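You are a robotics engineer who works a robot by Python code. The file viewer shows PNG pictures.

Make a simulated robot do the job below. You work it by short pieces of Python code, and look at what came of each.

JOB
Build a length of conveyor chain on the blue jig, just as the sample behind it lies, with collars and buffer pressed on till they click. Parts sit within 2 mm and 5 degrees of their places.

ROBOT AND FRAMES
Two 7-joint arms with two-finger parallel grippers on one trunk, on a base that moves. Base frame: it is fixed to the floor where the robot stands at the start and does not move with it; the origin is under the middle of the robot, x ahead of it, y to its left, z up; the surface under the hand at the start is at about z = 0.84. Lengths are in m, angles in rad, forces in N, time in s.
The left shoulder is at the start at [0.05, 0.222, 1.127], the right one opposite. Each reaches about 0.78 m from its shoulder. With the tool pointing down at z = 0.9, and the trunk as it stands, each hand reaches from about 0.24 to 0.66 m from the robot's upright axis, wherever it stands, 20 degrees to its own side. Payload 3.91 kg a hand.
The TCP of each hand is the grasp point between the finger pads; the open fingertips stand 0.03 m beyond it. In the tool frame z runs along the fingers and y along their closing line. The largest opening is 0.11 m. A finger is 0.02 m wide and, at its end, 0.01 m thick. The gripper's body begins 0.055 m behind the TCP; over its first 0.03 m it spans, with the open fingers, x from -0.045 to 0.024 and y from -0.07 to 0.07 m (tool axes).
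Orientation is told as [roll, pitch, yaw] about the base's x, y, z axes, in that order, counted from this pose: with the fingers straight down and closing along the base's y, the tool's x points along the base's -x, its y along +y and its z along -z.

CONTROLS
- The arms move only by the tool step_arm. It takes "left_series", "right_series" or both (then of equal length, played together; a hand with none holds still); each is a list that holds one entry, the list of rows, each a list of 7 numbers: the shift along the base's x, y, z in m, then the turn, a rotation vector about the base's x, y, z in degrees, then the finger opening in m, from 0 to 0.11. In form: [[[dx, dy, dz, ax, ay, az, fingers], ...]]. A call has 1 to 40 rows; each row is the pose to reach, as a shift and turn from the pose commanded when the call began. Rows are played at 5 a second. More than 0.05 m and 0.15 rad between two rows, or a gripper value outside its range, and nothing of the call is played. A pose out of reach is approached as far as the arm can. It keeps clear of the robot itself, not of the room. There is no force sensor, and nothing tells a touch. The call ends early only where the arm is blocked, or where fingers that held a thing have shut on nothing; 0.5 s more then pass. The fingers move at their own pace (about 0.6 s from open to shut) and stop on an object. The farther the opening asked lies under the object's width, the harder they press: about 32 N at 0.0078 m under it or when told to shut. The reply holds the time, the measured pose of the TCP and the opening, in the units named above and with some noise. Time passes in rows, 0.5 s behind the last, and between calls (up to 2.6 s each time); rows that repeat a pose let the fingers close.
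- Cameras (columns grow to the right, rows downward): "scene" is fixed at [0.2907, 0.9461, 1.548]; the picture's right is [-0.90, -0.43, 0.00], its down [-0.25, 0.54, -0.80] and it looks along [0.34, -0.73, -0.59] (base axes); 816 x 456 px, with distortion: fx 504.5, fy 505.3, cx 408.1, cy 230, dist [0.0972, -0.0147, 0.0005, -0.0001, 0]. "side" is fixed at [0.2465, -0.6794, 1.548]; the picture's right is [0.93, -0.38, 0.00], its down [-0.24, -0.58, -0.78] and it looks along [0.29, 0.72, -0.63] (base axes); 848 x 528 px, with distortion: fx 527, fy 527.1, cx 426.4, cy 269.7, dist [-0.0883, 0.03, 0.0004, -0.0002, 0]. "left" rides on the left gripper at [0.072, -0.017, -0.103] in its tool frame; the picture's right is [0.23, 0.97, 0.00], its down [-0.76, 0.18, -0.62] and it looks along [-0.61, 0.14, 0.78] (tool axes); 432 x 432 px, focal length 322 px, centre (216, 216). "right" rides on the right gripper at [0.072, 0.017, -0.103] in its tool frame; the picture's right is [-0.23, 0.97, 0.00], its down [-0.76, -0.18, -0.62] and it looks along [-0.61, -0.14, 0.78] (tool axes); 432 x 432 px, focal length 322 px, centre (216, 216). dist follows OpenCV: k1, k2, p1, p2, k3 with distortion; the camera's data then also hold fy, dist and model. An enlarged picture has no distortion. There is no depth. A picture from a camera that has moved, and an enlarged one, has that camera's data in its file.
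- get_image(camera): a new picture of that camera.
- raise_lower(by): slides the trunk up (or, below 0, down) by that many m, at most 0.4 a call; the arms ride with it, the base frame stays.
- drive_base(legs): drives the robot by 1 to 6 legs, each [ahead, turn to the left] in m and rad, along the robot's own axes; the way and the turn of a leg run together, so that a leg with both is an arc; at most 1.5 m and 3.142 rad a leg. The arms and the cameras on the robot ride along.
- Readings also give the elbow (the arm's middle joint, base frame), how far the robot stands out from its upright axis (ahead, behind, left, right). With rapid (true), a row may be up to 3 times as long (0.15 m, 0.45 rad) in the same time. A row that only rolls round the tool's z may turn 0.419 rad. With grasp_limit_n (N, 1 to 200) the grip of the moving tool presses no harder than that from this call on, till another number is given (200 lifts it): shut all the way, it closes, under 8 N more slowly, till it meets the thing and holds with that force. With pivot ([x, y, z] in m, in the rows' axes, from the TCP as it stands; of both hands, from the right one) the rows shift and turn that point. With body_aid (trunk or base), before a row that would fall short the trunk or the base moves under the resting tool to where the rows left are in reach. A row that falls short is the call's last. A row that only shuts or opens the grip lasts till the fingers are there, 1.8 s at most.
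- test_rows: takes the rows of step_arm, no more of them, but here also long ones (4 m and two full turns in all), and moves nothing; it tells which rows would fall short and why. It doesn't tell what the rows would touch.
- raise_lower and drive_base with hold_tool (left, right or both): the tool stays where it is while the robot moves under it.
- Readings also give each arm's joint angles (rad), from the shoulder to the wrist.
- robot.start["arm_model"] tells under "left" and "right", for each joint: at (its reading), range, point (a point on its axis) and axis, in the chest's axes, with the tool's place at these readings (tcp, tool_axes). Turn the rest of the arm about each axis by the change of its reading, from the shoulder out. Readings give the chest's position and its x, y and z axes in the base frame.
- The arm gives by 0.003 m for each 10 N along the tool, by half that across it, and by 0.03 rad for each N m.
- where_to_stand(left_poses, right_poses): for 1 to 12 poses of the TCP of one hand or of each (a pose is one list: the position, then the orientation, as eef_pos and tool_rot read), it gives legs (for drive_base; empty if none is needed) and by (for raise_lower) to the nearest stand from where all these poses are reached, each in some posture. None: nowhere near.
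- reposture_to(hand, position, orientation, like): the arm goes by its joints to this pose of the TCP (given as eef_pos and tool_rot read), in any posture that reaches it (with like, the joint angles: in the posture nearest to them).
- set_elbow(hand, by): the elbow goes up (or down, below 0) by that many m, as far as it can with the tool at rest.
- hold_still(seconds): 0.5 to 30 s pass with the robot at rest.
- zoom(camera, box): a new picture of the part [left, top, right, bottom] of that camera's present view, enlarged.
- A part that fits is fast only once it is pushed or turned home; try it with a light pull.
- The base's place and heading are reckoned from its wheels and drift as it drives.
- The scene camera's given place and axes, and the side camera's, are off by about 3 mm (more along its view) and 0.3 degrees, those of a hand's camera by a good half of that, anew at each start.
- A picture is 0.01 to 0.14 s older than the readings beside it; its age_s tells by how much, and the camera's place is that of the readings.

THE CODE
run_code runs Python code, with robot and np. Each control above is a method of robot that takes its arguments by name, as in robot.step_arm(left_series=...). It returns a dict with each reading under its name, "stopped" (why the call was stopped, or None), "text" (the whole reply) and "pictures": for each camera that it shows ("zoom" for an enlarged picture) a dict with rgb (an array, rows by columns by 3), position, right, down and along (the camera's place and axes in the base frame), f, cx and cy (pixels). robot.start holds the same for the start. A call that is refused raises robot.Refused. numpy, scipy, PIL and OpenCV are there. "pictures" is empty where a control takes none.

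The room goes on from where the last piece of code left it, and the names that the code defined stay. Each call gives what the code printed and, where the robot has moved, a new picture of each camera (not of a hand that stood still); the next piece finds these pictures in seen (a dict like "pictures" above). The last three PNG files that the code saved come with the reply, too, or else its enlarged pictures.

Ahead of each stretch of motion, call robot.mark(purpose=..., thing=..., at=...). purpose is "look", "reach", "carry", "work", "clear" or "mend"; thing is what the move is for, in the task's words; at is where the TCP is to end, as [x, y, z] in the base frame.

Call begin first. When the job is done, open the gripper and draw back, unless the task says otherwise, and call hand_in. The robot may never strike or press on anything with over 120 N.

Request:
begin()

```text
The code runs in /workdir/runs/start0.
time_s: 0.0
left_eef_pos: [0.302, 0.1608, 1.1296]
left_tool_rot: [-0.002, 0.001, 0.001]
left_opening: 0.11
left_joint angles: [2.04, 0.822, -1.358, 2.11, 2.154, -1.855, 1.41]
left_elbow: [0.2389, 0.4286, 1.2277]
right_eef_pos: [0.3938, -0.0871, 1.1169]
right_tool_rot: [-0.002, 0.001, 0.0]
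right_opening: 0.1102
right_joint angles: [1.752, 0.459, -1.189, 1.728, -1.318, 1.993, -1.787]
right_elbow: [0.3179, -0.336, 1.1834]
trunk travel left (down, up): [-0.369, 0.113]
robot x, y, heading: [0.0006, 0.0021, -0.003]
stands out: [0.439, 0.293, 0.491, 0.404]
chest position: [0.0003, 0.0003, 1.1272]
chest axes: [[1.0, 0.0, 0.0], [0.0, 1.0, 0.0], [0.0, 0.0, 1.0]]
at 0 s; pictures: scene, right, left, side
```

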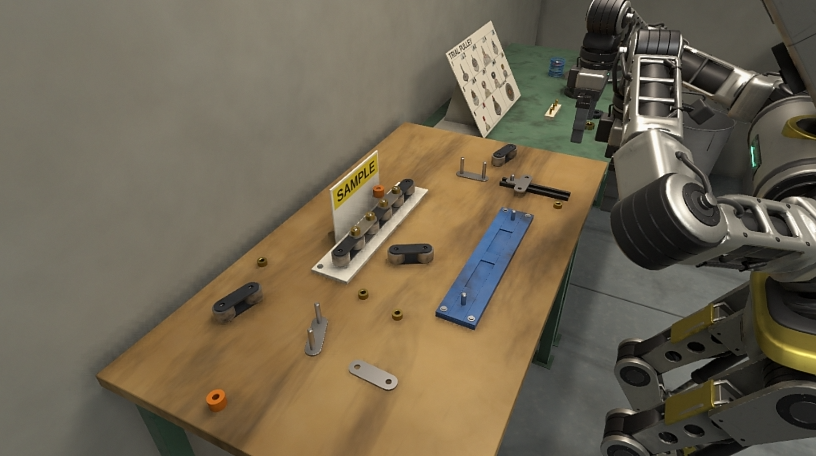

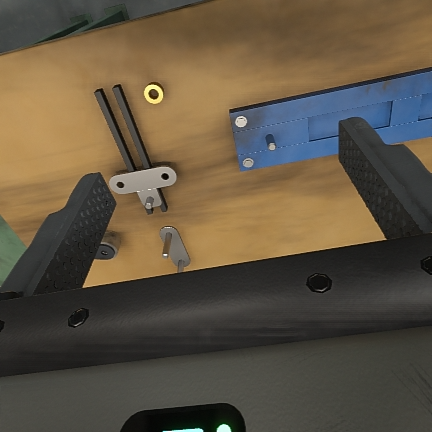

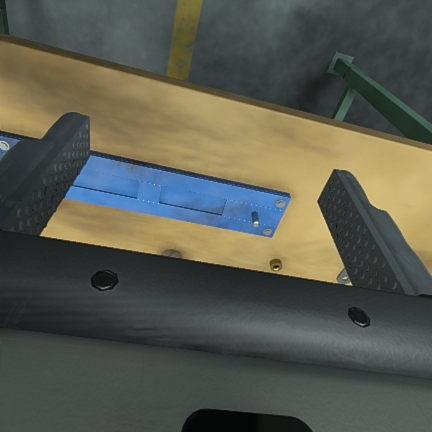

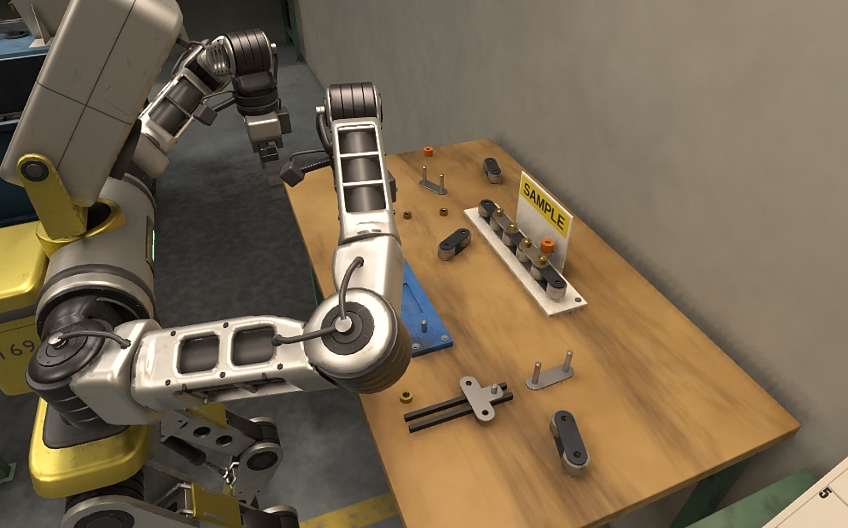

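```python
from PIL import Image
import cv2
print(robot.start.keys())
def sv(p,name):
    Image.fromarray(np.asarray(p['rgb']).astype(np.uint8)).save(name)
def zm(cam,box,name=None):
    r=robot.zoom(camera=cam,box=box)
    p=r['pictures']['zoom']
    if name: sv(p,name)
    return p
z1=zm('scene',[305,160,435,290],'z1.png')
z2=zm('side',[455,180,595,320],'z2.png')
z3=zm('side',[390,335,590,485],'z3.png')
for z in (z1,z2,z3): print({k:(v if k!='rgb' else v.shape) for k,v in z.items()})
print({k:(v if k!='rgb' else v.shape) for k,v in robot.start['pictures']['scene'].items()})
```

```text
dict_keys(['stopped', 'text', 'time_s', 'left_eef_pos', 'left_tool_rot', 'left_opening', 'left_joint angles', 'left_elbow', 'right_eef_pos', 'right_tool_rot', 'right_opening', 'right_joint angles', 'right_elbow', 'trunk travel left (down, up)', 'robot x, y, heading', 'stands out', 'chest position', 'chest axes', 'pictures', 'arm_model'])
{'position': array([0.2907, 0.9461, 1.548 ]), 'right': array([-0.9039, -0.4278,  0.    ]), 'down': array([-0.2539,  0.5363, -0.8049]), 'along': array([ 0.3444, -0.7275, -0.5934]), 'f': 1762.9, 'cx': 540.3, 'cy': 243.7, 'age_s': 0.118, 'rgb': (453, 816, 3)}
{'position': array([ 0.2465, -0.6794,  1.548 ]), 'right': array([ 0.9264, -0.3766,  0.    ]), 'down': array([-0.2359, -0.5803, -0.7795]), 'along': array([ 0.2936,  0.7221, -0.6264]), 'f': 1961.5, 'cx': 53.3, 'cy': 337.8, 'age_s': 0.125, 'rgb': (527, 848, 3)}
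{'position': array([ 0.2465, -0.6794,  1.548 ]), 'right': array([ 0.9264, -0.3766,  0.    ]), 'down': array([-0.2359, -0.5803, -0.7795]), 'along': array([ 0.2936,  0.7221, -0.6264]), 'f': 1795.2, 'cx': 201.9, 'cy': -222.8, 'age_s': 0.125, 'rgb': (527, 848, 3)}
{'position': array([0.2907, 0.9461, 1.548 ]), 'right': array([-0.9039, -0.4278,  0.    ]), 'down': array([-0.2539,  0.5363, -0.8049]), 'along': array([ 0.3444, -0.7275, -0.5934]), 'f': 504.5, 'cx': 408.1, 'cy': 230.0, 'fy': 505.3, 'dist': array([ 0.0972, -0.0147,  0.0005, -0.0001,  0.    ]), 'model': 'radial', 'age_s': 0.118, 'rgb': (456, 816, 3)}
at 0 s; pictures: z1.png, z2.png, z3.png
```

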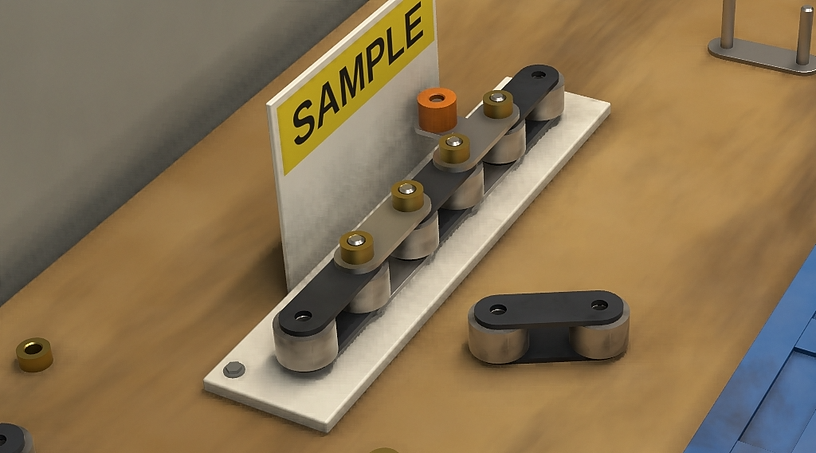

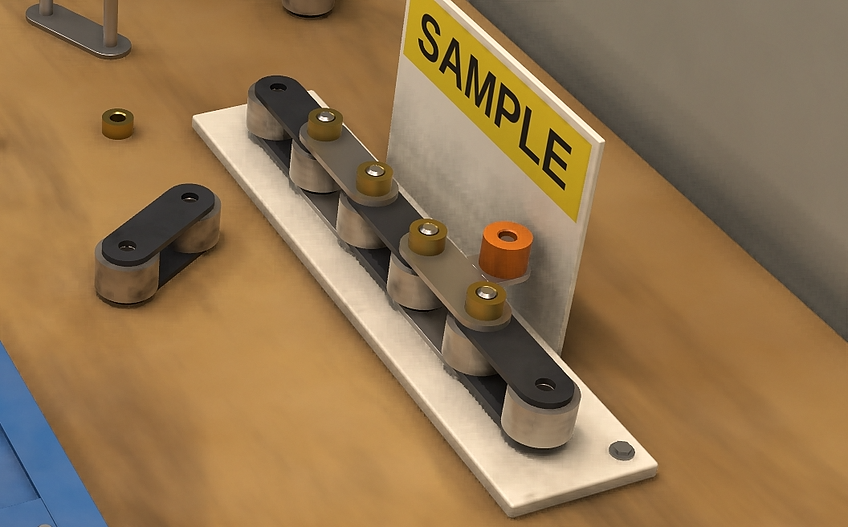

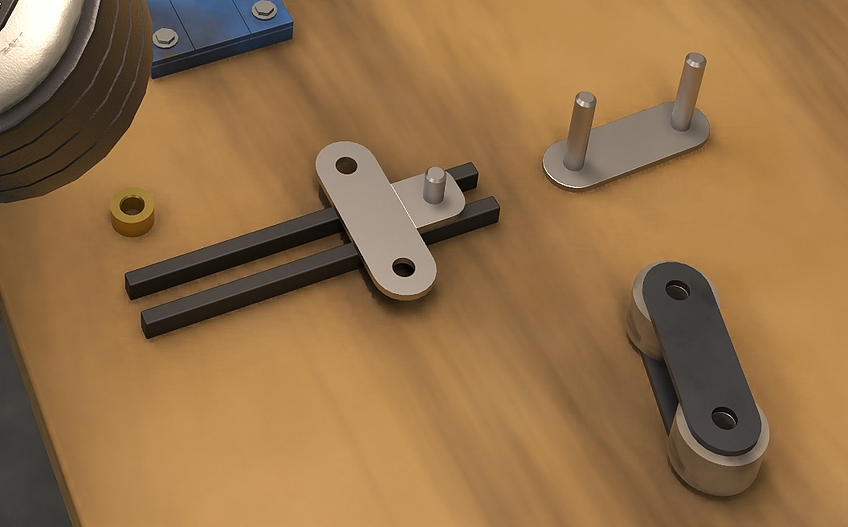

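```python
z4=zm('scene',[420,195,550,335],'z4.png')
z5=zm('scene',[290,275,420,405],'z5.png')
z6=zm('scene',[185,245,300,420],'z6.png')
import json
print(robot.start['arm_model'])
```

```text
{'left': {'at': [2.04046, 0.8224, -1.35822, 2.11098, 2.15286, -1.85546, 1.41005], 'range': [[-1.15192, 2.96706], [-0.40143, 2.56563], [-2.56563, 2.56563], [0.03491, 2.51327], [-2.86234, 2.86234], [-2.00713, 2.00713], [-3.00197, 3.00197]], 'point': [[0.05, 0.1578, 0.0], [0.05, 0.2222, 0.0], [0.1042, 0.2877, 0.0275], [0.2414, 0.427, 0.1019], [0.2716, 0.3455, 0.1383], [0.3018, 0.1599, 0.1934], [0.3018, 0.1599, 0.1384]], 'axis': [[0.0, -1.0, 0.0], [-0.4525, 0.0, 0.8918], [-0.6068, -0.7328, -0.3079], [0.5802, -0.1436, -0.8017], [-0.1539, 0.9473, -0.281], [-0.9871, -0.1604, 0.0001], [0.0001, 0.0002, 1.0]], 'slides': [False, False, False, False, False, False, False], 'tcp': [0.3017, 0.1599, 0.0034], 'tool_axes': [[-1.0, -0.0002, 0.0001], [-0.0002, 1.0, -0.0002], [-0.0001, -0.0002, -1.0]]}, 'right': {'at': [1.75161, 0.4592, -1.18857, 1.72735, -1.3179, 1.99369, -1.78669], 'range': [[-1.15192, 2.96706], [-0.40143, 2.56563], [-2.56563, 2.56563], [0.03491, 2.51327], [-2.86234, 2.86234], [-2.00713, 2.00713], [-3.00197, 3.00197]], 'point': [[0.05, -0.1578, 0.0], [0.05, -0.2222, 0.0], [0.1287, -0.2618, 0.0144], [0.3192, -0.3375, 0.0568], [0.3557, -0.2616, 0.0992], [0.394, -0.0871, 0.1795], [0.394, -0.0871, 0.1245]], 'axis': [[0.0, -1.0, 0.0], [0.1798, 0.0, -0.9837], [0.8818, -0.4432, 0.1612], [-0.3295, -0.3344, 0.883], [0.1957, 0.8907, 0.4104], [-0.9767, 0.2145, 0.0002], [-0.0002, 0.0, -1.0]], 'slides': [False, False, False, False, False, False, False], 'tcp': [0.394, -0.0871, -0.0105], 'tool_axes': [[-1.0, 0.0004, 0.0002], [0.0004, 1.0, 0.0], [-0.0002, 0.0, -1.0]]}}
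at 0 s; pictures: z4.png, z5.png, z6.png
```

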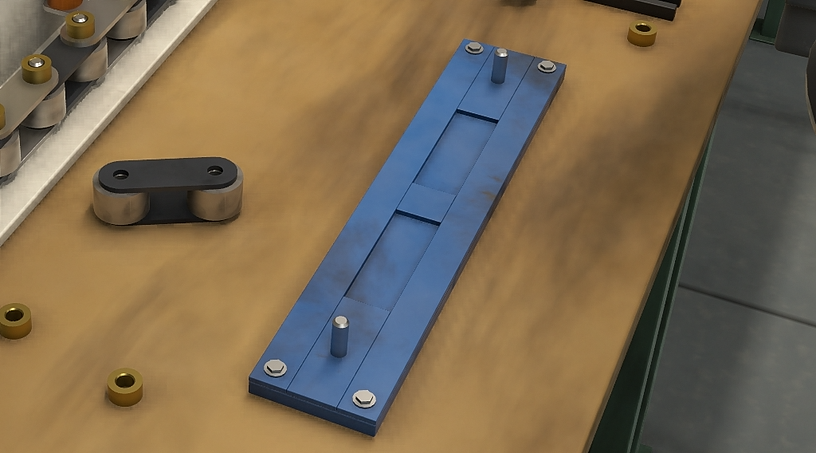

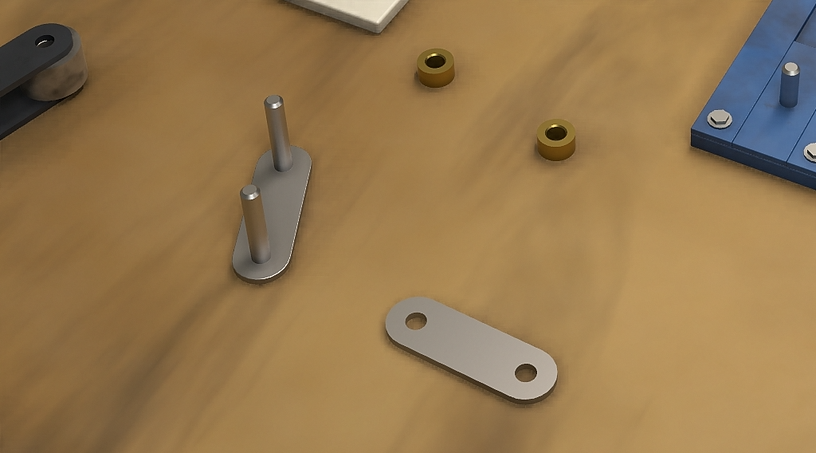

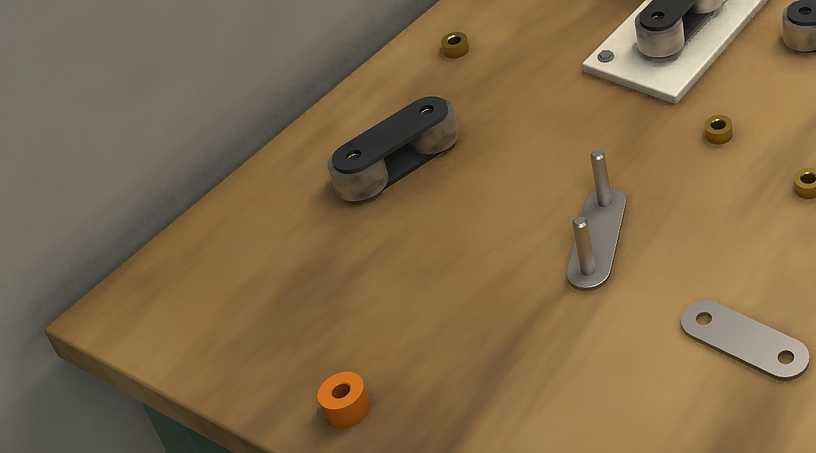

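```python
z7=zm('scene',[445,135,585,225],'z7.png')
z8=zm('right',[216,50,432,200],'z8.png')
z9=zm('left',[80,130,300,280],'z9.png')
```

```text
at 0 s; pictures: z7.png, z8.png, z9.png
```

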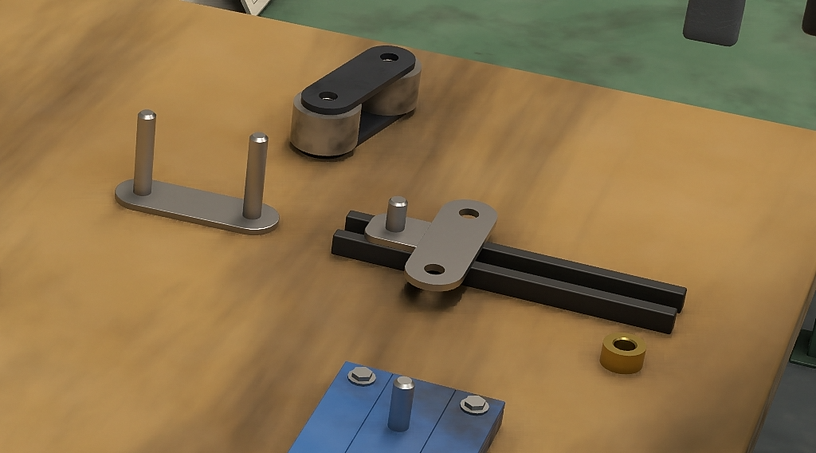

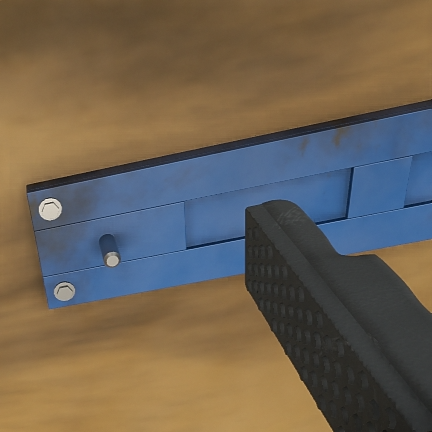

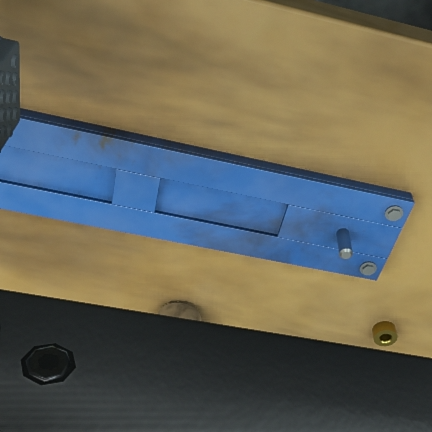

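```python
from scipy.spatial.transform import Rotation as Rot
from scipy.optimize import least_squares
np.set_printoptions(precision=4,suppress=True,linewidth=160)
def camR(p):
    R=np.array([p['right'],p['down'],p['along']],float)
    u,s,vt=np.linalg.svd(R); return u@vt
def ray(p,u,v):
    if 'dist' in p and p['dist'] is not None:
        K=np.array([[p['f'],0,p['cx']],[0,p.get('fy',p['f']),p['cy']],[0,0,1]])
        x,y=cv2.undistortPoints(np.array([[[u,v]]],float),K,np.array(p['dist']))[0,0]
    else:
        x=(u-p['cx'])/p['f']; y=(v-p['cy'])/p['f']
    d=camR(p).T@np.array([x,y,1.]); return np.array(p['position'],float),d/np.linalg.norm(d)
def proj(p,X):
    X=np.atleast_2d(np.array(X,float)); c=(X-np.array(p['position']))@camR(p).T
    if 'dist' in p and p['dist'] is not None:
        K=np.array([[p['f'],0,p['cx']],[0,p.get('fy',p['f']),p['cy']],[0,0,1]])
        return cv2.projectPoints(c,np.zeros(3),np.zeros(3),K,np.array(p['dist']))[0][:,0]
    return np.c_[p['cx']+p['f']*c[:,0]/c[:,2],p['cy']+p['f']*c[:,1]/c[:,2]]
def onz(p,u,v,z):
    o,d=ray(p,u,v); return o+d*(z-o[2])/d[2]
def tri(*obs):
    A=np.zeros((3,3));b=np.zeros(3);rs=[]
    for p,u,v in obs:
        o,d=ray(p,u,v);M=np.eye(3)-np.outer(d,d);A+=M;b+=M@o;rs.append((o,M))
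    X=np.linalg.solve(A,b); return X,[round(float(np.linalg.norm(M@(X-o))*1000),2) for o,M in rs]
print('jigpinR top',tri((z7,403,381),(z8,112,260),(z4,500,51)))
print('jigpinL top',tri((z4,341,321),(z9,346,254),(z5,791,68)))
print('bolt RF',tri((z7,362,373),(z8,64,292),(z3,264,8)))
print('bolt RN',tri((z7,475,402),(z8,50,210),(z3,165,36)))
print('pinR far top',tri((z7,147,114),(z3,695,58)))
print('pinR near top',tri((z7,258,136),(z3,585,97)))
print('lug hole1',tri((z7,434,269),(z3,346,165)))
print('lug hole2',tri((z7,469,212),(z3,404,267)))
print('lug pin',tri((z7,397,201),(z3,435,172)))
print('linkR h1',tri((z7,328,96),(z3,678,290)))
print('linkR h2',tri((z7,388,57),(z3,724,418)))
print('collarR',tri((z7,624,344),(z3,132,205)))
print('linkM h1',tri((z1,498,310),(z2,189,197)))
print('linkM h2',tri((z1,599,305),(z2,127,246)))
for n,a,b in [('s0',(303,316),(277,87)),('s1',(356,239),(325,116)),('s2',(407,187),(374,170)),('s3',(454,141),(428,229)),('s4',(498,97),(486,292)),('s5',(538,75),(545,384)),('buf',(437,97),(508,235))]:
    print(n,tri((z1,*a),(z2,*b)))
```

```text
jigpinR top (array([ 0.4911, -0.0452,  0.8834]), [4.24, 7.81, 3.57])
jigpinL top (array([0.497 , 0.2668, 0.8821]), [2.96, 5.87, 2.91])
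bolt RF (array([ 0.5219, -0.0779,  0.8605]), [8.22, 4.71, 4.17])
bolt RN (array([ 0.4667, -0.0767,  0.8602]), [8.6, 5.22, 3.86])
pinR far top (array([ 0.685 , -0.2207,  0.8946]), [6.44, 6.44])
pinR near top (array([ 0.6229, -0.2217,  0.8947]), [6.14, 6.14])
lug hole1 (array([ 0.5147, -0.1892,  0.8583]), [6.39, 6.39])
lug hole2 (array([ 0.5132, -0.2525,  0.859 ]), [6.61, 6.61])
lug pin (array([ 0.545 , -0.2205,  0.8748]), [6.34, 6.34])
linkR h1 (array([ 0.6129, -0.3189,  0.8746]), [6.85, 6.85])
linkR h2 (array([ 0.5954, -0.3788,  0.8748]), [6.54, 6.54])
collarR (array([ 0.4123, -0.168 ,  0.8529]), [6.28, 6.28])
linkM h1 (array([0.6826, 0.189 , 0.8737]), [5.6, 5.6])
linkM h2 (array([0.6283, 0.1581, 0.8735]), [5.44, 5.44])
s0 (array([0.7775, 0.2599, 0.8881]), [5.45, 5.45])
s1 (array([0.7763, 0.1966, 0.9038]), [5.4, 5.4])
s2 (array([0.7748, 0.1336, 0.9041]), [5.29, 5.29])
s3 (array([0.7736, 0.0709, 0.9034]), [5.73, 5.73])
s4 (array([0.772 , 0.0081, 0.9037]), [6.0, 6.0])
s5 (array([ 0.771 , -0.0544,  0.8881]), [6.21, 6.21])
buf (array([0.8036, 0.0384, 0.9124]), [6.02, 6.02])
at 0 s; pictures: none, as the robot has not moved
```

```python
S0=robot.start['pictures']
def zat(cam,X,k=6,base=None,name=None):
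    base=base if base is not None else (S0[cam] if cam in('scene','side') else robot.get_image(camera=cam)['pictures'][cam])
    u,v=proj(base,X)[0]; H,W=base['rgb'].shape[:2]
    w,h=W/k/2,H/k/2
    u=min(max(u,w),W-w); v=min(max(v,h),H-h)
    p=zm(cam,[int(round(u-w)),int(round(v-h)),int(round(u+w)),int(round(v+h))],name); p['cam']=cam
    return p
for n,(u,v) in dict(linkL=(237,300),colFar=(262,261),colA=(363,293),colB=(397,314),pinL=(316,338),plate=(373,375),buf=(216,399)).items():
    print(n,onz(S0['scene'],u,v,0.85))
a=zat('side',[0.62,0.31,0.85],name='z1.png')
b=zat('side',[0.70,0.42,0.87],name='z2.png')
c=zat('side',[0.80,0.5,0.86],k=4,name='z3.png')
print(a['f'],b['f'])
```

```text
linkL [0.8983 0.4391 0.85  ]
colFar [0.9302 0.3245 0.85  ]
colA [0.6867 0.3194 0.85  ]
colB [0.6001 0.3418 0.85  ]
pinL [0.7057 0.4562 0.85  ]
plate [0.5746 0.4832 0.85  ]
buf [0.7779 0.6257 0.85  ]
3140.2 3121.6
at 0 s; pictures: z1.png, z2.png, z3.png
```

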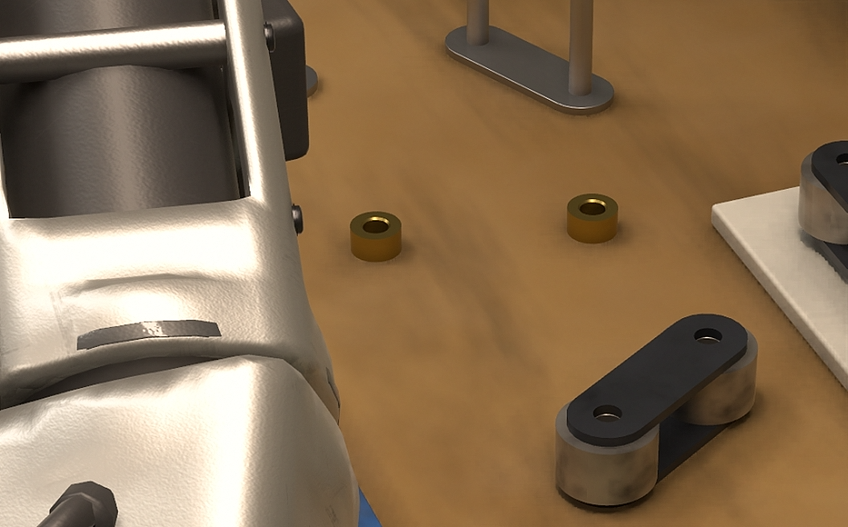

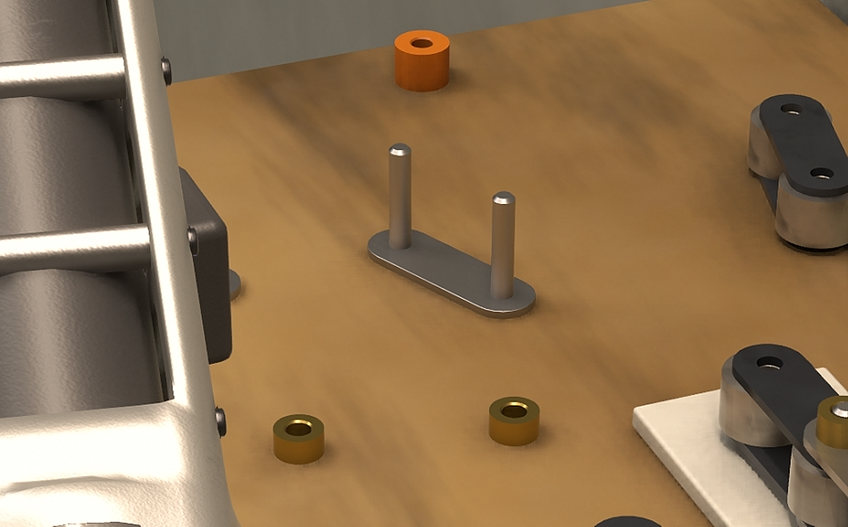

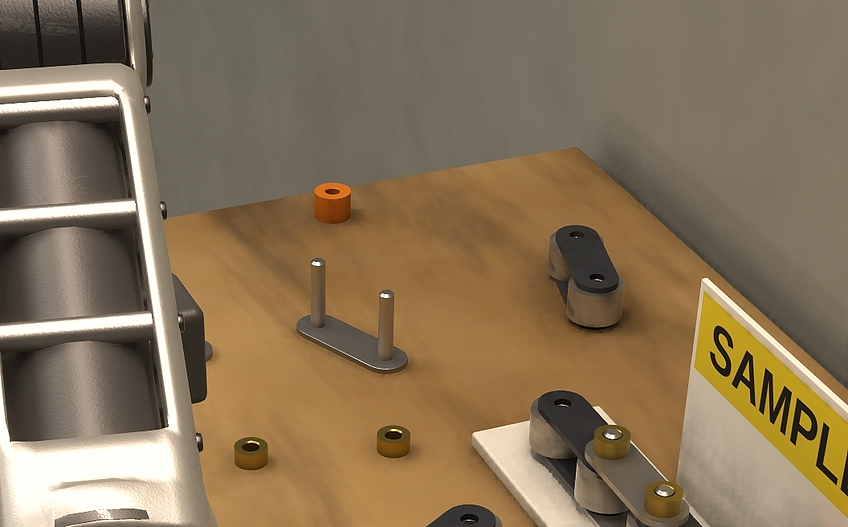

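```python
za,zb,zc=a,b,c
def mont(ps,name,cols=None):
    ims=[np.asarray(p['rgb'] if isinstance(p,dict) else p).astype(np.uint8) for p in ps]
    cols=cols or len(ims); H=max(i.shape[0] for i in ims);W=max(i.shape[1] for i in ims)
    rows=(len(ims)+cols-1)//cols; M=np.zeros((rows*H,cols*W,3),np.uint8)
    for k,i in enumerate(ims): M[(k//cols)*H:(k//cols)*H+i.shape[0],(k%cols)*W:(k%cols)*W+i.shape[1]]=i
    Image.fromarray(M).save(name)
r1=zm('right',[105,155,185,235],'z1.png')
r2=zm('right',[220,98,300,178],'z2.png')
l1=zm('left',[220,187,310,277],'z3.png')
print({k:(v if k!='rgb' else v.shape) for k,v in r1.items()})
print({k:(v if k!='rgb' else v.shape) for k,v in r2.items()})
print({k:(v if k!='rgb' else v.shape) for k,v in S0['right'].items()})
for i in range(4):
    r=robot.get_image(camera='right'); print(r.keys() if i==0 else '', r.get('right_eef_pos'), r.get('right_tool_rot'), r['pictures']['right']['position'])
```

```text
{'position': array([ 0.3222, -0.0702,  1.2206]), 'right': array([ 0.2271,  0.9739, -0.0002]), 'down': array([ 0.7622, -0.1776,  0.6225]), 'along': array([ 0.6063, -0.1415, -0.7826]), 'f': 1739.5, 'cx': 599.4, 'cy': 329.4, 'age_s': 0.141, 'rgb': (432, 432, 3)}
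{'position': array([ 0.3222, -0.0702,  1.2206]), 'right': array([ 0.2271,  0.9739, -0.0002]), 'down': array([ 0.7622, -0.1776,  0.6225]), 'along': array([ 0.6063, -0.1415, -0.7826]), 'f': 1739.5, 'cx': -21.6, 'cy': 637.2, 'age_s': 0.141, 'rgb': (432, 432, 3)}
{'position': array([ 0.3222, -0.0702,  1.2206]), 'right': array([ 0.2271,  0.9739, -0.0002]), 'down': array([ 0.7622, -0.1776,  0.6225]), 'along': array([ 0.6063, -0.1415, -0.7826]), 'f': 322.1, 'cx': 216.0, 'cy': 216.0, 'age_s': 0.141, 'rgb': (432, 432, 3)}
dict_keys(['stopped', 'text', 'taken', 'pictures']) None None [ 0.3222 -0.0702  1.2206]
 None None [ 0.3222 -0.0702  1.2206]
 None None [ 0.3222 -0.0702  1.2206]
 None None [ 0.3222 -0.0702  1.2206]
at 0 s; pictures: z1.png, z2.png, z3.png
```

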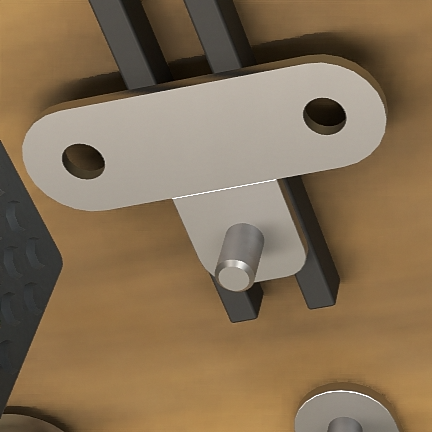

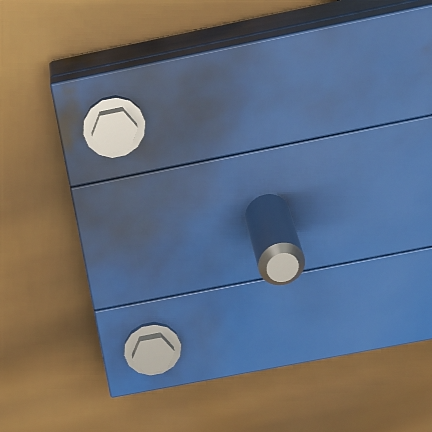

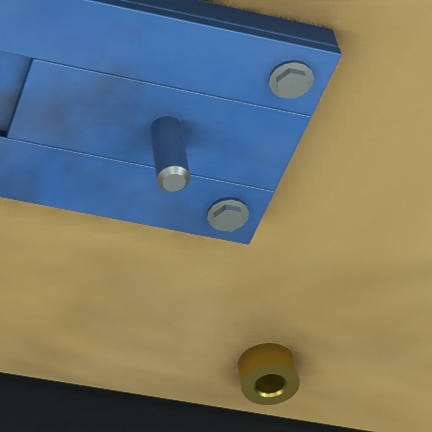

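```python
for p,cn in [(z1,'scene'),(z2,'side'),(z3,'side'),(z4,'scene'),(z5,'scene'),(z6,'scene'),(z7,'scene'),(z8,'right'),(z9,'left'),(za,'side'),(zb,'side'),(zc,'side'),(r1,'right'),(r2,'right'),(l1,'left')]: p['cam']=cn
for cn in S0: S0[cn]['cam']=cn
OBS={
'jR':[(z7,403,381),(z4,500,51),(r2,282.5,267.5)],
'jL':[(z4,341,321),(z5,791,68),(l1,174,182)],
'cRF':[(z7,346,362),(z3,294,24),(r2,111,397),(z4,463,39)],
'cRN':[(z7,505,402),(r2,51,84),(z4,566,65)],
'cLF':[(z4,249,377),(z5,691,129),(l1,250,244)],
'cLN':[(z4,375,421),(l1,341,54)],
'pRf':[(z7,147,114),(z3,695,58)],
'pRn':[(z7,258,136),(z3,585,97),(S0['right'],165,255)],
'lug1':[(z7,434,269),(z3,346,165),(r1,325,116)],
'lug2':[(z7,469,212),(z3,404,267),(r1,83.5,161)],
'lugp':[(z7,397,201),(z3,435,172),(r1,234,278)],
'lR1':[(z7,328,96),(z3,678,290),(S0['right'],105,253)],
'lR2':[(z7,388,57),(z3,724,418)],
'colR':[(z7,624,344),(z3,132,205),(S0['right'],153.5,94.5)],
'lM1':[(z1,498,310),(za,708,335)],
'lM2':[(z1,599,305),(za,607,413)],
'colA':[(z5,435,61),(za,592,206),(zb,514,409)],
'colB':[(z5,556,133),(za,376,224),(zb,299,427),(l1,270.5,385.5)],
'pL1':[(z5,274,100),(zb,504,195)],
'pL2':[(z5,250,190),(zb,400,147)],
'lL1':[(z6,427,109),(zb,822,173)],
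'lL2':[(z6,353,154),(zb,791,108)],
'buf':[(z6,341,390),(zb,422,43)],
}
for n,a_,b_ in [('s0',(303,316),(277,87)),('s1',(356,239),(325,116)),('s2',(407,187),(374,170)),('s3',(454,141),(428,229)),('s4',(498,97),(486,292)),('s5',(538,75),(545,384)),('sb',(437,97),(508,235))]:
    OBS[n]=[(z1,*a_),(z2,*b_)]
CAL={c:np.zeros(6) for c in S0}
def cor(p,cal=None):
    d=(cal or CAL)[p['cam']]; R=camR(p); q=dict(p)
    q['position']=np.array(p['position'])+R.T@d[:3]
    R2=Rot.from_rotvec(d[3:]).as_matrix().T@R
    q['right'],q['down'],q['along']=R2; return q
cams=['scene','side','left','right']; names=list(OBS)
X0=np.array([tri(*OBS[n])[0] for n in names])
def res(x):
    cal={c:x[6*i:6*i+6] for i,c in enumerate(cams)}; X=dict(zip(names,x[24:].reshape(-1,3))); r=[]
    for n in names:
        for p,u,v in OBS[n]: r+=list((proj(cor(p,cal),X[n])[0]-[u,v])/0.8)
    for c in cams:
        s=1 if c in('scene','side') else 0.6
        r+=list(cal[c]/(s*np.array([.003,.003,.005,.0052,.0052,.0052])))
    for g in [('jR','jL'),('cRF','cRN','cLF','cLN'),('pRf','pRn','pL1','pL2'),('lR1','lR2','lM1','lM2','lL1','lL2'),('colR','colA','colB'),('s1','s2','s3','s4'),('s0','s5')]:
        z=np.array([X[n][2] for n in g]); r+=list((z-z.mean())/0.0001)
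    return np.array(r)
sol=least_squares(res,np.r_[np.zeros(24),X0.ravel()],x_scale=0.001)
CAL={c:sol.x[6*i:6*i+6] for i,c in enumerate(cams)}; P=dict(zip(names,sol.x[24:].reshape(-1,3)))
for c in cams: print(c,CAL[c][:3]*1000,np.degrees(CAL[c][3:]))
for n in names: print(n,P[n],[np.round(proj(cor(p),P[n])[0]-[u,v],1).tolist() for p,u,v in OBS[n]])
for a_,b_ in [('jR','jL'),('pRf','pRn'),('pL1','pL2'),('lug1','lug2'),('lR1','lR2'),('lM1','lM2'),('lL1','lL2'),('s0','s5'),('cRF','cRN'),('cLF','cLN'),('cLF','cRF')]:
    d=P[b_]-P[a_]; print(a_,b_,np.linalg.norm(d),np.degrees(np.arctan2(d[1],d[0])))
```

```text
scene [-2.4364 -1.0265  0.3566] [ 0.1243 -0.4563  0.0825]
side [ 0.2367 -1.8106  1.9252] [-0.146   0.01    0.0503]
left [ 0.0943 -0.3513  1.223 ] [ 0.0106  0.041  -0.0031]
right [-1.0112 -0.806  -1.5726] [ 0.044  -0.1198 -0.1024]
jR [ 0.5003 -0.0469  0.8801] [[0.1, 0.0], [0.9, 0.5], [0.1, 0.4]]
jL [0.5059 0.2674 0.8802] [[-0.2, -0.1], [-0.1, -0.1], [0.0, -0.3]]
cRF [ 0.5387 -0.0899  0.8542] [[-0.7, -0.4], [-0.2, -1.4], [-0.5, -0.2], [0.7, 0.0]]
cRN [ 0.4595 -0.0884  0.8543] [[-0.6, 0.1], [-0.2, -0.2], [-0.0, 0.1]]
cLF [0.5461 0.3089 0.8543] [[-0.2, 0.2], [-0.2, 0.2], [-0.2, -0.3]]
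cLN [0.4672 0.31   0.8543] [[0.6, 0.3], [-0.1, 0.4]]
pRf [ 0.693  -0.218   0.8934] [[-0.2, -0.3], [-0.2, 0.1]]
pRn [ 0.6305 -0.2193  0.8934] [[0.4, 0.5], [0.1, 0.1], [0.4, 1.7]]
lug1 [ 0.522  -0.1875  0.8574] [[0.1, -0.3], [0.1, 0.1], [0.1, -0.1]]
lug2 [ 0.5208 -0.2502  0.8576] [[-0.5, 0.8], [-0.5, -0.3], [-0.5, 0.3]]
lugp [ 0.5523 -0.2192  0.8741] [[0.8, -1.2], [0.7, 0.7], [0.8, -0.3]]
lR1 [ 0.6212 -0.3166  0.8731] [[-0.7, 0.0], [-0.4, 0.3], [-0.8, -0.1]]
lR2 [ 0.6037 -0.3767  0.8731] [[0.2, 0.5], [0.2, -0.1]]
colR [ 0.4193 -0.1668  0.8521] [[0.1, -0.0], [0.2, 0.1], [0.4, -0.4]]
lM1 [0.6895 0.1911 0.8731] [[-0.3, -0.6], [-0.3, -0.0]]
lM2 [0.6346 0.1603 0.8731] [[0.5, -0.1], [0.2, -0.4]]
colA [0.6988 0.3196 0.8521] [[-0.0, 0.0], [0.3, -0.0], [-0.3, 0.1]]
colB [0.6119 0.3403 0.8521] [[-0.2, -0.6], [0.0, 0.2], [-0.3, 0.2], [0.3, 0.2]]
pL1 [0.7362 0.418  0.8934] [[-0.5, -0.3], [-0.4, 0.4]]
pL2 [0.7114 0.4756 0.8934] [[-0.0, -0.1], [-0.0, -0.0]]
lL1 [0.8919 0.4169 0.8731] [[-0.1, -0.1], [-0.1, 0.1]]
lL2 [0.9083 0.4779 0.8731] [[0.2, 0.5], [0.2, 0.1]]
buf [0.7851 0.6293 0.8603] [[0.1, 0.1], [0.1, -0.1]]
s0 [0.7841 0.2626 0.8872] [[0.1, 0.2], [0.2, -0.1]]
s1 [0.7831 0.1994 0.903 ] [[0.3, 0.3], [0.3, -0.2]]
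s2 [0.7818 0.1365 0.903 ] [[0.4, 1.0], [0.6, -0.0]]
s3 [0.7807 0.0738 0.9029] [[0.3, -0.3], [0.1, -0.5]]
s4 [0.7794 0.0111 0.903 ] [[-0.1, -0.2], [-0.1, 0.0]]
s5 [ 0.7787 -0.0514  0.8872] [[-0.2, -0.2], [-0.1, 0.1]]
sb [0.811  0.0416 0.9117] [[-0.2, -0.2], [-0.1, 0.1]]
jR jL 0.31428519831493185 88.98283511446974
pRf pRn 0.06252690994078632 -178.8952257624355
pL1 pL2 0.0627064377649752 113.37232755850103
lug1 lug2 0.06274797055495068 -91.08004144212305
lR1 lR2 0.06263079771735844 -106.18803557364322
lM1 lM2 0.06294761595830446 -150.6853367139348
lL1 lL2 0.06313487792447829 74.98815745347744
s0 s5 0.3140660236768074 -90.98764713493814
cRF cRN 0.0792002212153754 178.90722969703248
cLF cLN 0.07895048734404762 179.20366282890055
cLF cRF 0.39886774892954985 -91.06412889958929
at 0 s; pictures: none, as the robot has not moved
```

```python
S0c={c:cor(S0[c]) for c in S0}
def crop(p,X,half,k):
    u,v=proj(p,X)[0]; M=np.array([[k,0,k*(half-u)],[0,k,k*(half-v)]])
    q=dict(p); q['rgb']=cv2.warpAffine(np.asarray(p['rgb']).astype(np.uint8),M,(int(2*half*k),int(2*half*k)),flags=cv2.INTER_CUBIC)
    q['f']=p['f']*k; q['cx']=k*(p['cx']+half-u); q['cy']=k*(p['cy']+half-v); return q
zs={}
for n,X in dict(lR=(P['lR1']+P['lR2'])/2-[0,0,.015],pR=(P['pRf']+P['pRn'])/2-[0,0,.025],lug=(P['lug1']+P['lug2'])/2,colR=P['colR'],s=P['s4']+[0,0,-.01]).items():
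    zs['side',n]=zat('side',X,base=S0c['side'])
for n,X in dict(lM=(P['lM1']+P['lM2'])/2-[0,0,.015],lL=(P['lL1']+P['lL2'])/2-[0,0,.015],pL=(P['pL1']+P['pL2'])/2-[0,0,.025],plate=[0.583,0.48,0.846],colB=P['colB'],colA=P['colA'],colF=[0.938,0.325,0.85],buf=P['buf'],jL=P['jL']+[0,-.07,-.02],jR=P['jR']+[0,.07,-.02],lug=(P['lug1']+P['lug2'])/2,s=P['s3']).items():
    zs['scene',n]=zat('scene',X,base=S0c['scene'])
q1=crop(cor(zs['scene','lM']),(P['lM1']+P['lM2'])/2-[0,0,.015],160,3); sv(q1,'z1.png')
q2=crop(cor(zs['side','pR']),(P['pRf']+P['pRn'])/2-[0,0,.025],160,3); sv(q2,'z2.png')
q3=crop(cor(zs['side','s']),P['s4']+[0,0.01,-.01],240,2); sv(q3,'z3.png')
```

```text
at 0 s; pictures: z1.png, z2.png, z3.png
```

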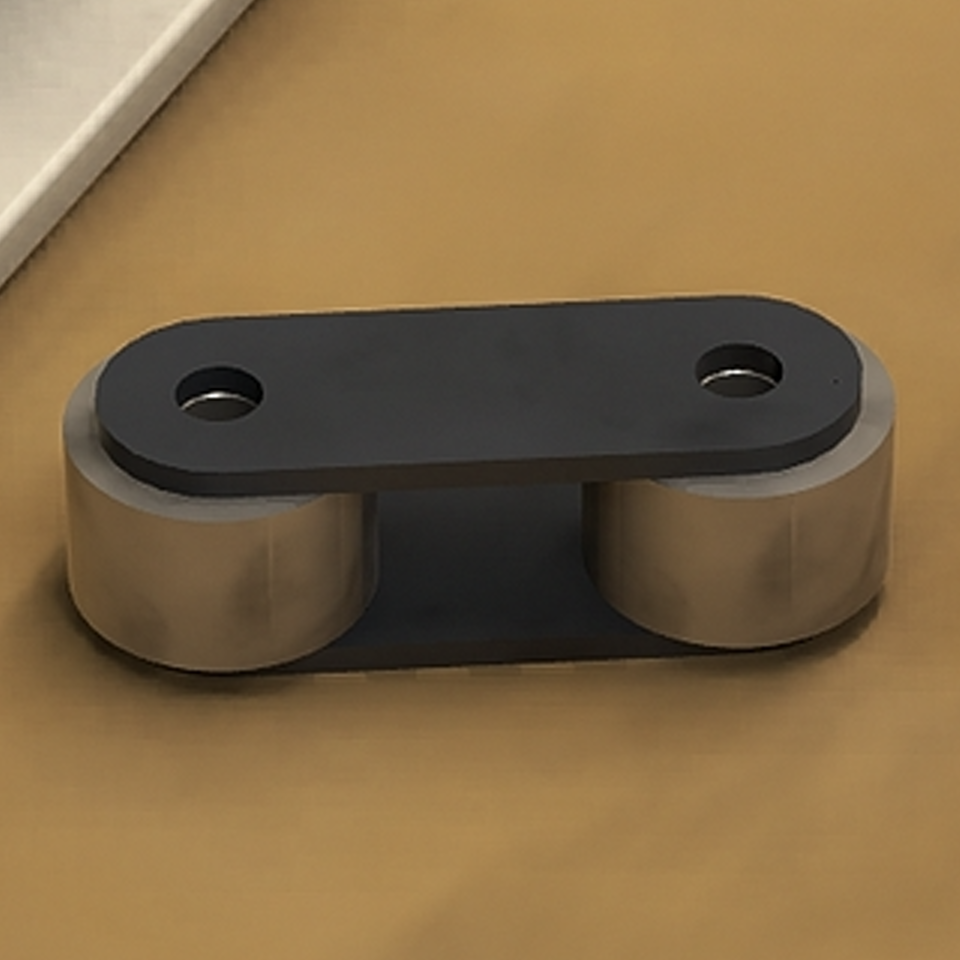

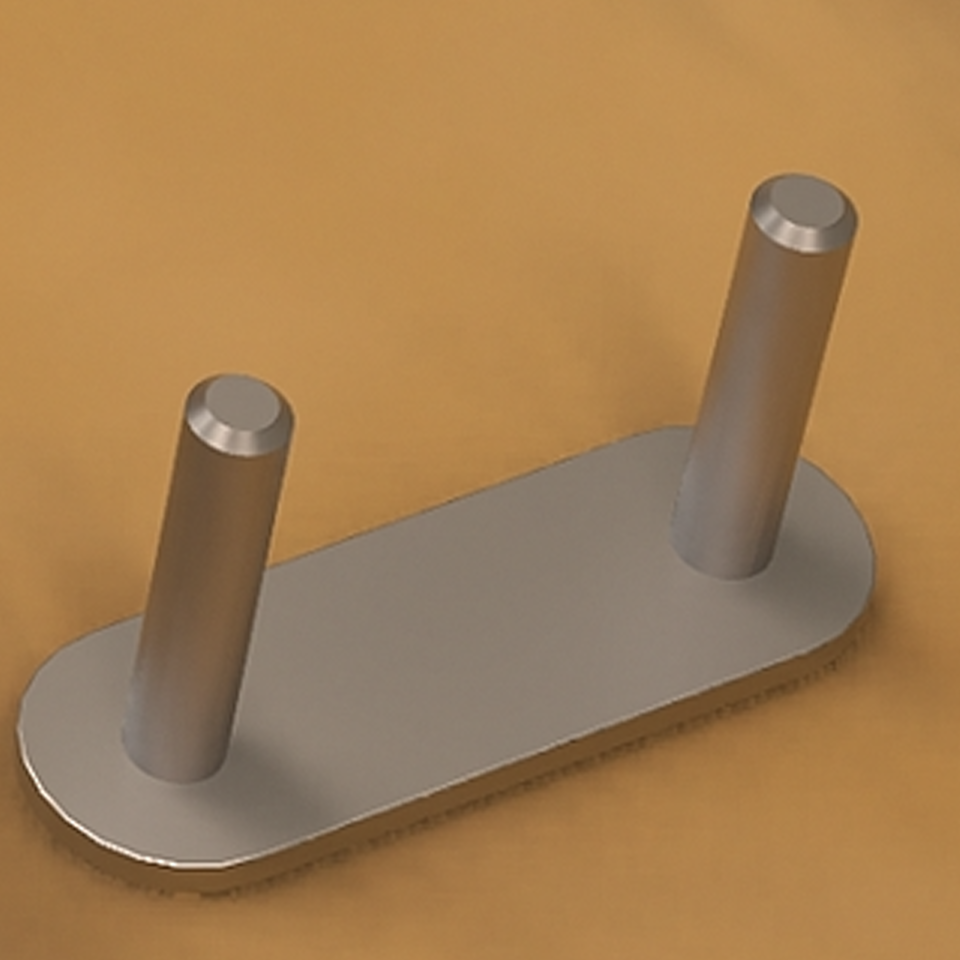

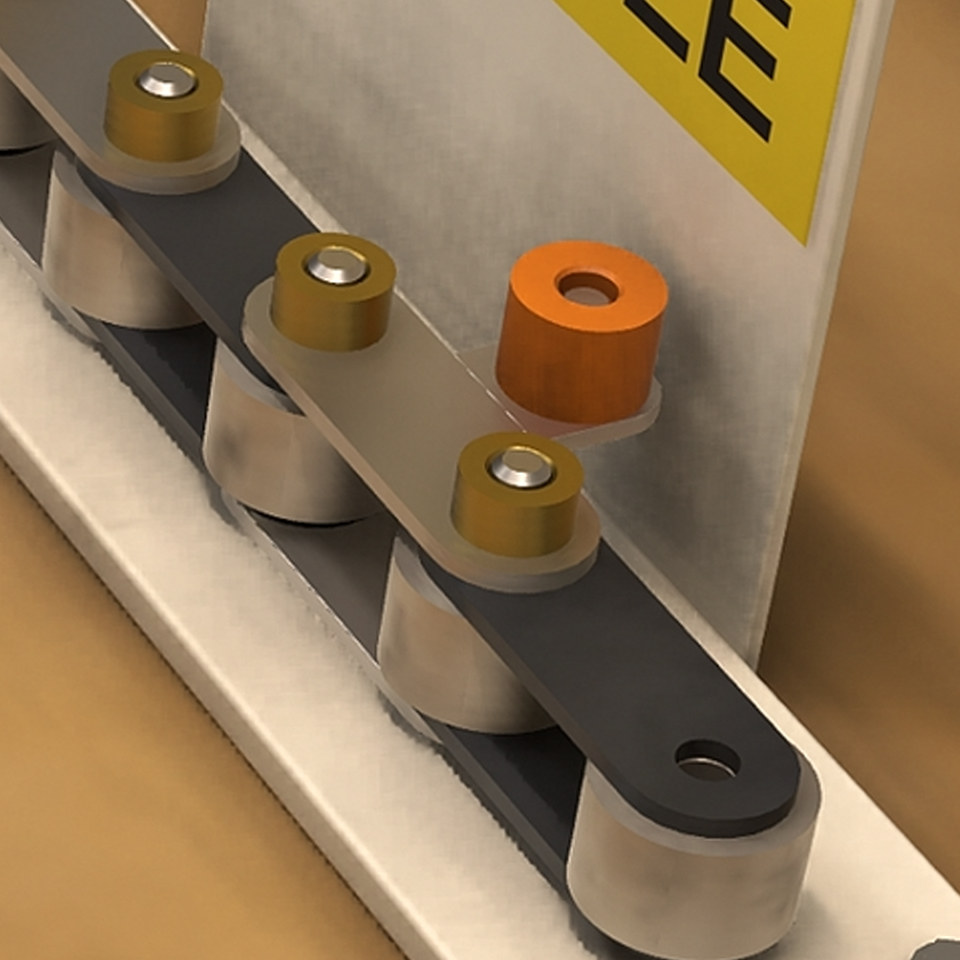

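```python
from scipy.ndimage import map_coordinates, gaussian_filter
def circ(c,r,a0=0,a1=360,n=48):
    t=np.radians(np.linspace(a0,a1,n)); return np.array(c,float)+r*np.c_[np.cos(t),np.sin(t),0*t]
def seg(a,b,n=24): return np.array(a,float)+np.linspace(0,1,n)[:,None]*(np.array(b,float)-np.array(a,float))
def dirv(deg): return np.array([np.cos(np.radians(deg)),np.sin(np.radians(deg)),0])
def stad(c,ang,L,r):
    c=np.array(c,float);d=dirv(ang);n=dirv(ang+90)
    return [circ(c+d*L/2,r,ang-90,ang+90,30),circ(c-d*L/2,r,ang+90,ang+270,30),seg(c+d*L/2+n*r,c-d*L/2+n*r),seg(c+d*L/2-n*r,c-d*L/2-n*r)]
def toward(p,c): d=np.array(p['position'])-c; return np.degrees(np.arctan2(d[1],d[0]))
def near(p,c,r,w=75,n=30): t=toward(p,np.array(c)); return circ(c,r,t-w,t+w,n)
def sil(p,c,r,z0,z1,n=20):
    c=np.array(c,float); t=toward(p,c); D=np.linalg.norm((np.array(p['position'])-c)[:2]); a=np.degrees(np.arccos(min(1,r/D)))
    return [seg(np.r_[(c+r*dirv(t+s*a))[:2],z0],np.r_[(c+r*dirv(t+s*a))[:2],z1],n) for s in(1,-1)]
def draw(p,curves,col=(0,255,0),im=None):
    im=np.ascontiguousarray(np.asarray(p['rgb']).astype(np.uint8)).copy() if im is None else im
    for cu in curves:
        uv=proj(p,cu); cv2.polylines(im,[np.round(uv*16).astype(np.int32)],False,col,1,cv2.LINE_AA,4)
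    return im
def edges(p,curves,w,mask=None,minmag=2.0):
    if '_g' not in p: p['_g']=np.stack([gaussian_filter(np.asarray(p['rgb'],float)[...,k],0.8) for k in range(3)])
    out=[];s=np.arange(-w,w+.01,0.25);H,W=p['_g'].shape[1:]
    for cu in curves:
        uv=proj(p,cu);t=np.gradient(uv,axis=0);t/=np.linalg.norm(t,axis=1)[:,None]+1e-9;n=np.c_[-t[:,1],t[:,0]]
        pts=uv[:,None,:]+s[None,:,None]*n[:,None,:]
        I=np.stack([map_coordinates(p['_g'][k],[pts[...,1],pts[...,0]],order=3,prefilter=False,mode='nearest') for k in range(3)])
        g=np.linalg.norm(np.gradient(I,0.25,axis=2),axis=0); gw=g*np.exp(-0.5*(s/(w*1.0))**2)
        j=gw.argmax(1)
        for _ in range(4):
            jl=np.clip(j-1,0,len(s)-1);jr=np.clip(j+1,0,len(s)-1);ar=np.arange(len(j))
            j=np.where(g[ar,jl]>g[ar,j],jl,np.where(g[ar,jr]>g[ar,j],jr,j))
        m=g[np.arange(len(j)),j];e=uv+s[j][:,None]*n
        ok=(j>0)&(j<len(s)-1)&(m>minmag)&(e[:,0]>2)&(e[:,0]<W-3)&(e[:,1]>2)&(e[:,1]<H-3)
        if mask is not None: ok&=mask(e)
        out.append((e,n,ok*np.minimum(1,m/8)))
    return out
def fit(views,model,x0,ws=(8,5,3,2),prior=None,masks=None):
    x=np.array(x0,float); x0=np.array(x0,float)
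    for w in ws:
        E=[edges(p,model(x,p),w,None if masks is None else masks[i]) for i,p in enumerate(views)]
        def r(x):
            o=[((proj(p,cu)-e)*n).sum(1)*ok for p,Ep in zip(views,E) for cu,(e,n,ok) in zip(model(x,p),Ep)]
            if prior is not None: o.append((x-x0)/prior)
            return np.concatenate(o)
        s=least_squares(r,x,loss='cauchy',f_scale=max(0.5,w/5),x_scale='jac'); x=s.x
    rr=r(x); rr=rr[rr!=0]
    return x,(round(float(np.median(np.abs(rr))),2),len(rr))
def show(p,curves,X,half=160,k=3):
    q=crop(p,X,half,k); q.pop('_g',None); return draw(q,curves)
V={k:cor(v) for k,v in zs.items()}
def m_link(x,p):
    c=x[:3];ang,L,r,rh,rr,d1,d2=x[3:]; d=dirv(ang); cs=stad(c,ang,L,r)
    for s in(1,-1):
        h=c+s*d*L/2; cs+=[circ(h,rh),near(p,h-[0,0,d1],rr),near(p,h-[0,0,d2],rr,60)]
    return cs
cM=(P['lM1']+P['lM2'])/2
x,e=fit([V['scene','lM'],cor(za)],m_link,[*cM,29.3,.0628,.015,.0052,.019,.004,.027],ws=(4,3,2));print('linkM',x,e)
im1=show(V['scene','lM'],m_link(x,V['scene','lM'])+stad([*x[:2],0.842],x[3],x[4],x[5]),cM-[0,0,.015]); xlM=x
def m_pin(x,p):
    c=x[:3];ang,L,r,rp,rt,zt=x[3:]; d=dirv(ang); cs=stad(c,ang,L,r)
    for s in(1,-1):
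        h=c+s*d*L/2; cs+=[circ([*h[:2],zt],rt),near(p,h,rp)]+sil(p,h,rp,h[2]+.015,zt-.003)
    return cs
cP=(P['pRf']+P['pRn'])/2
zs['scene','pR']=zat('scene',cP-[0,0,.025],base=S0c['scene']);V['scene','pR']=cor(zs['scene','pR'])
x,e=fit([V['side','pR'],V['scene','pR']],m_pin,[*cP[:2],.846,1.1,.0628,.015,.005,.0035,.8934],ws=(4,3,2));print('pinR',x,e); xpR=x
im2=show(V['side','pR'],m_pin(x,V['side','pR'])+stad([*x[:2],0.842],x[3],x[4],x[5]),cP-[0,0,.025])
cP=(P['pL1']+P['pL2'])/2
x,e=fit([cor(zb),V['scene','pL']],m_pin,[*cP[:2],.846,113.4,.0628,.015,.005,.0035,.8934],ws=(4,3,2));print('pinL',x,e); xpL=x
def m_col(x,p):
    c=x[:3];r,rh,h=x[3:]
    return [circ(c,r),circ(c,rh),near(p,c-[0,0,h],r)]+sil(p,c,r,c[2]-h+.001,c[2]-.001,8)
x,e=fit([cor(za),V['scene','colB'],cor(l1)],m_col,[*P['colB'],.01,.0055,.01],ws=(4,3,2));print('colB',x,e)
i3=show(cor(l1),m_col(x,cor(l1)),x[:3],50,5);i4=show(V['scene','colB'],[],x[:3],50,5)
x,e=fit([cor(zb),V['scene','buf']],m_col,[*P['buf'],.013,.0055,.018],ws=(4,3,2));print('buf',x,e)
i5=show(V['scene','buf'],m_col(x,V['scene','buf']),x[:3]-[0,0,.008],83,3);i6=show(V['side','colR'],[],P['colR'],50,5)
Image.fromarray(im1).save('z1.png');Image.fromarray(im2).save('z2.png');mont([i3,i4,i5,i6],'z3.png',2)
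```

```text
linkM [ 0.6621  0.1755  0.873  29.268   0.0628  0.0149  0.0053  0.0188  0.0045  0.0277] (0.23, 603)
pinR [ 0.662  -0.2192  0.8453  1.2007  0.0627  0.0149  0.005   0.0034  0.8943] (0.23, 662)
pinL [  0.7239   0.447    0.8447 113.4036   0.0628   0.0148   0.0049   0.0034   0.8939] (0.25, 653)
colB [0.6119 0.3401 0.8519 0.0105 0.006  0.011 ] (0.21, 410)
buf [0.785  0.6296 0.8604 0.0133 0.0052 0.0195] (0.32, 269)
at 0 s; pictures: z1.png, z2.png, z3.png
```

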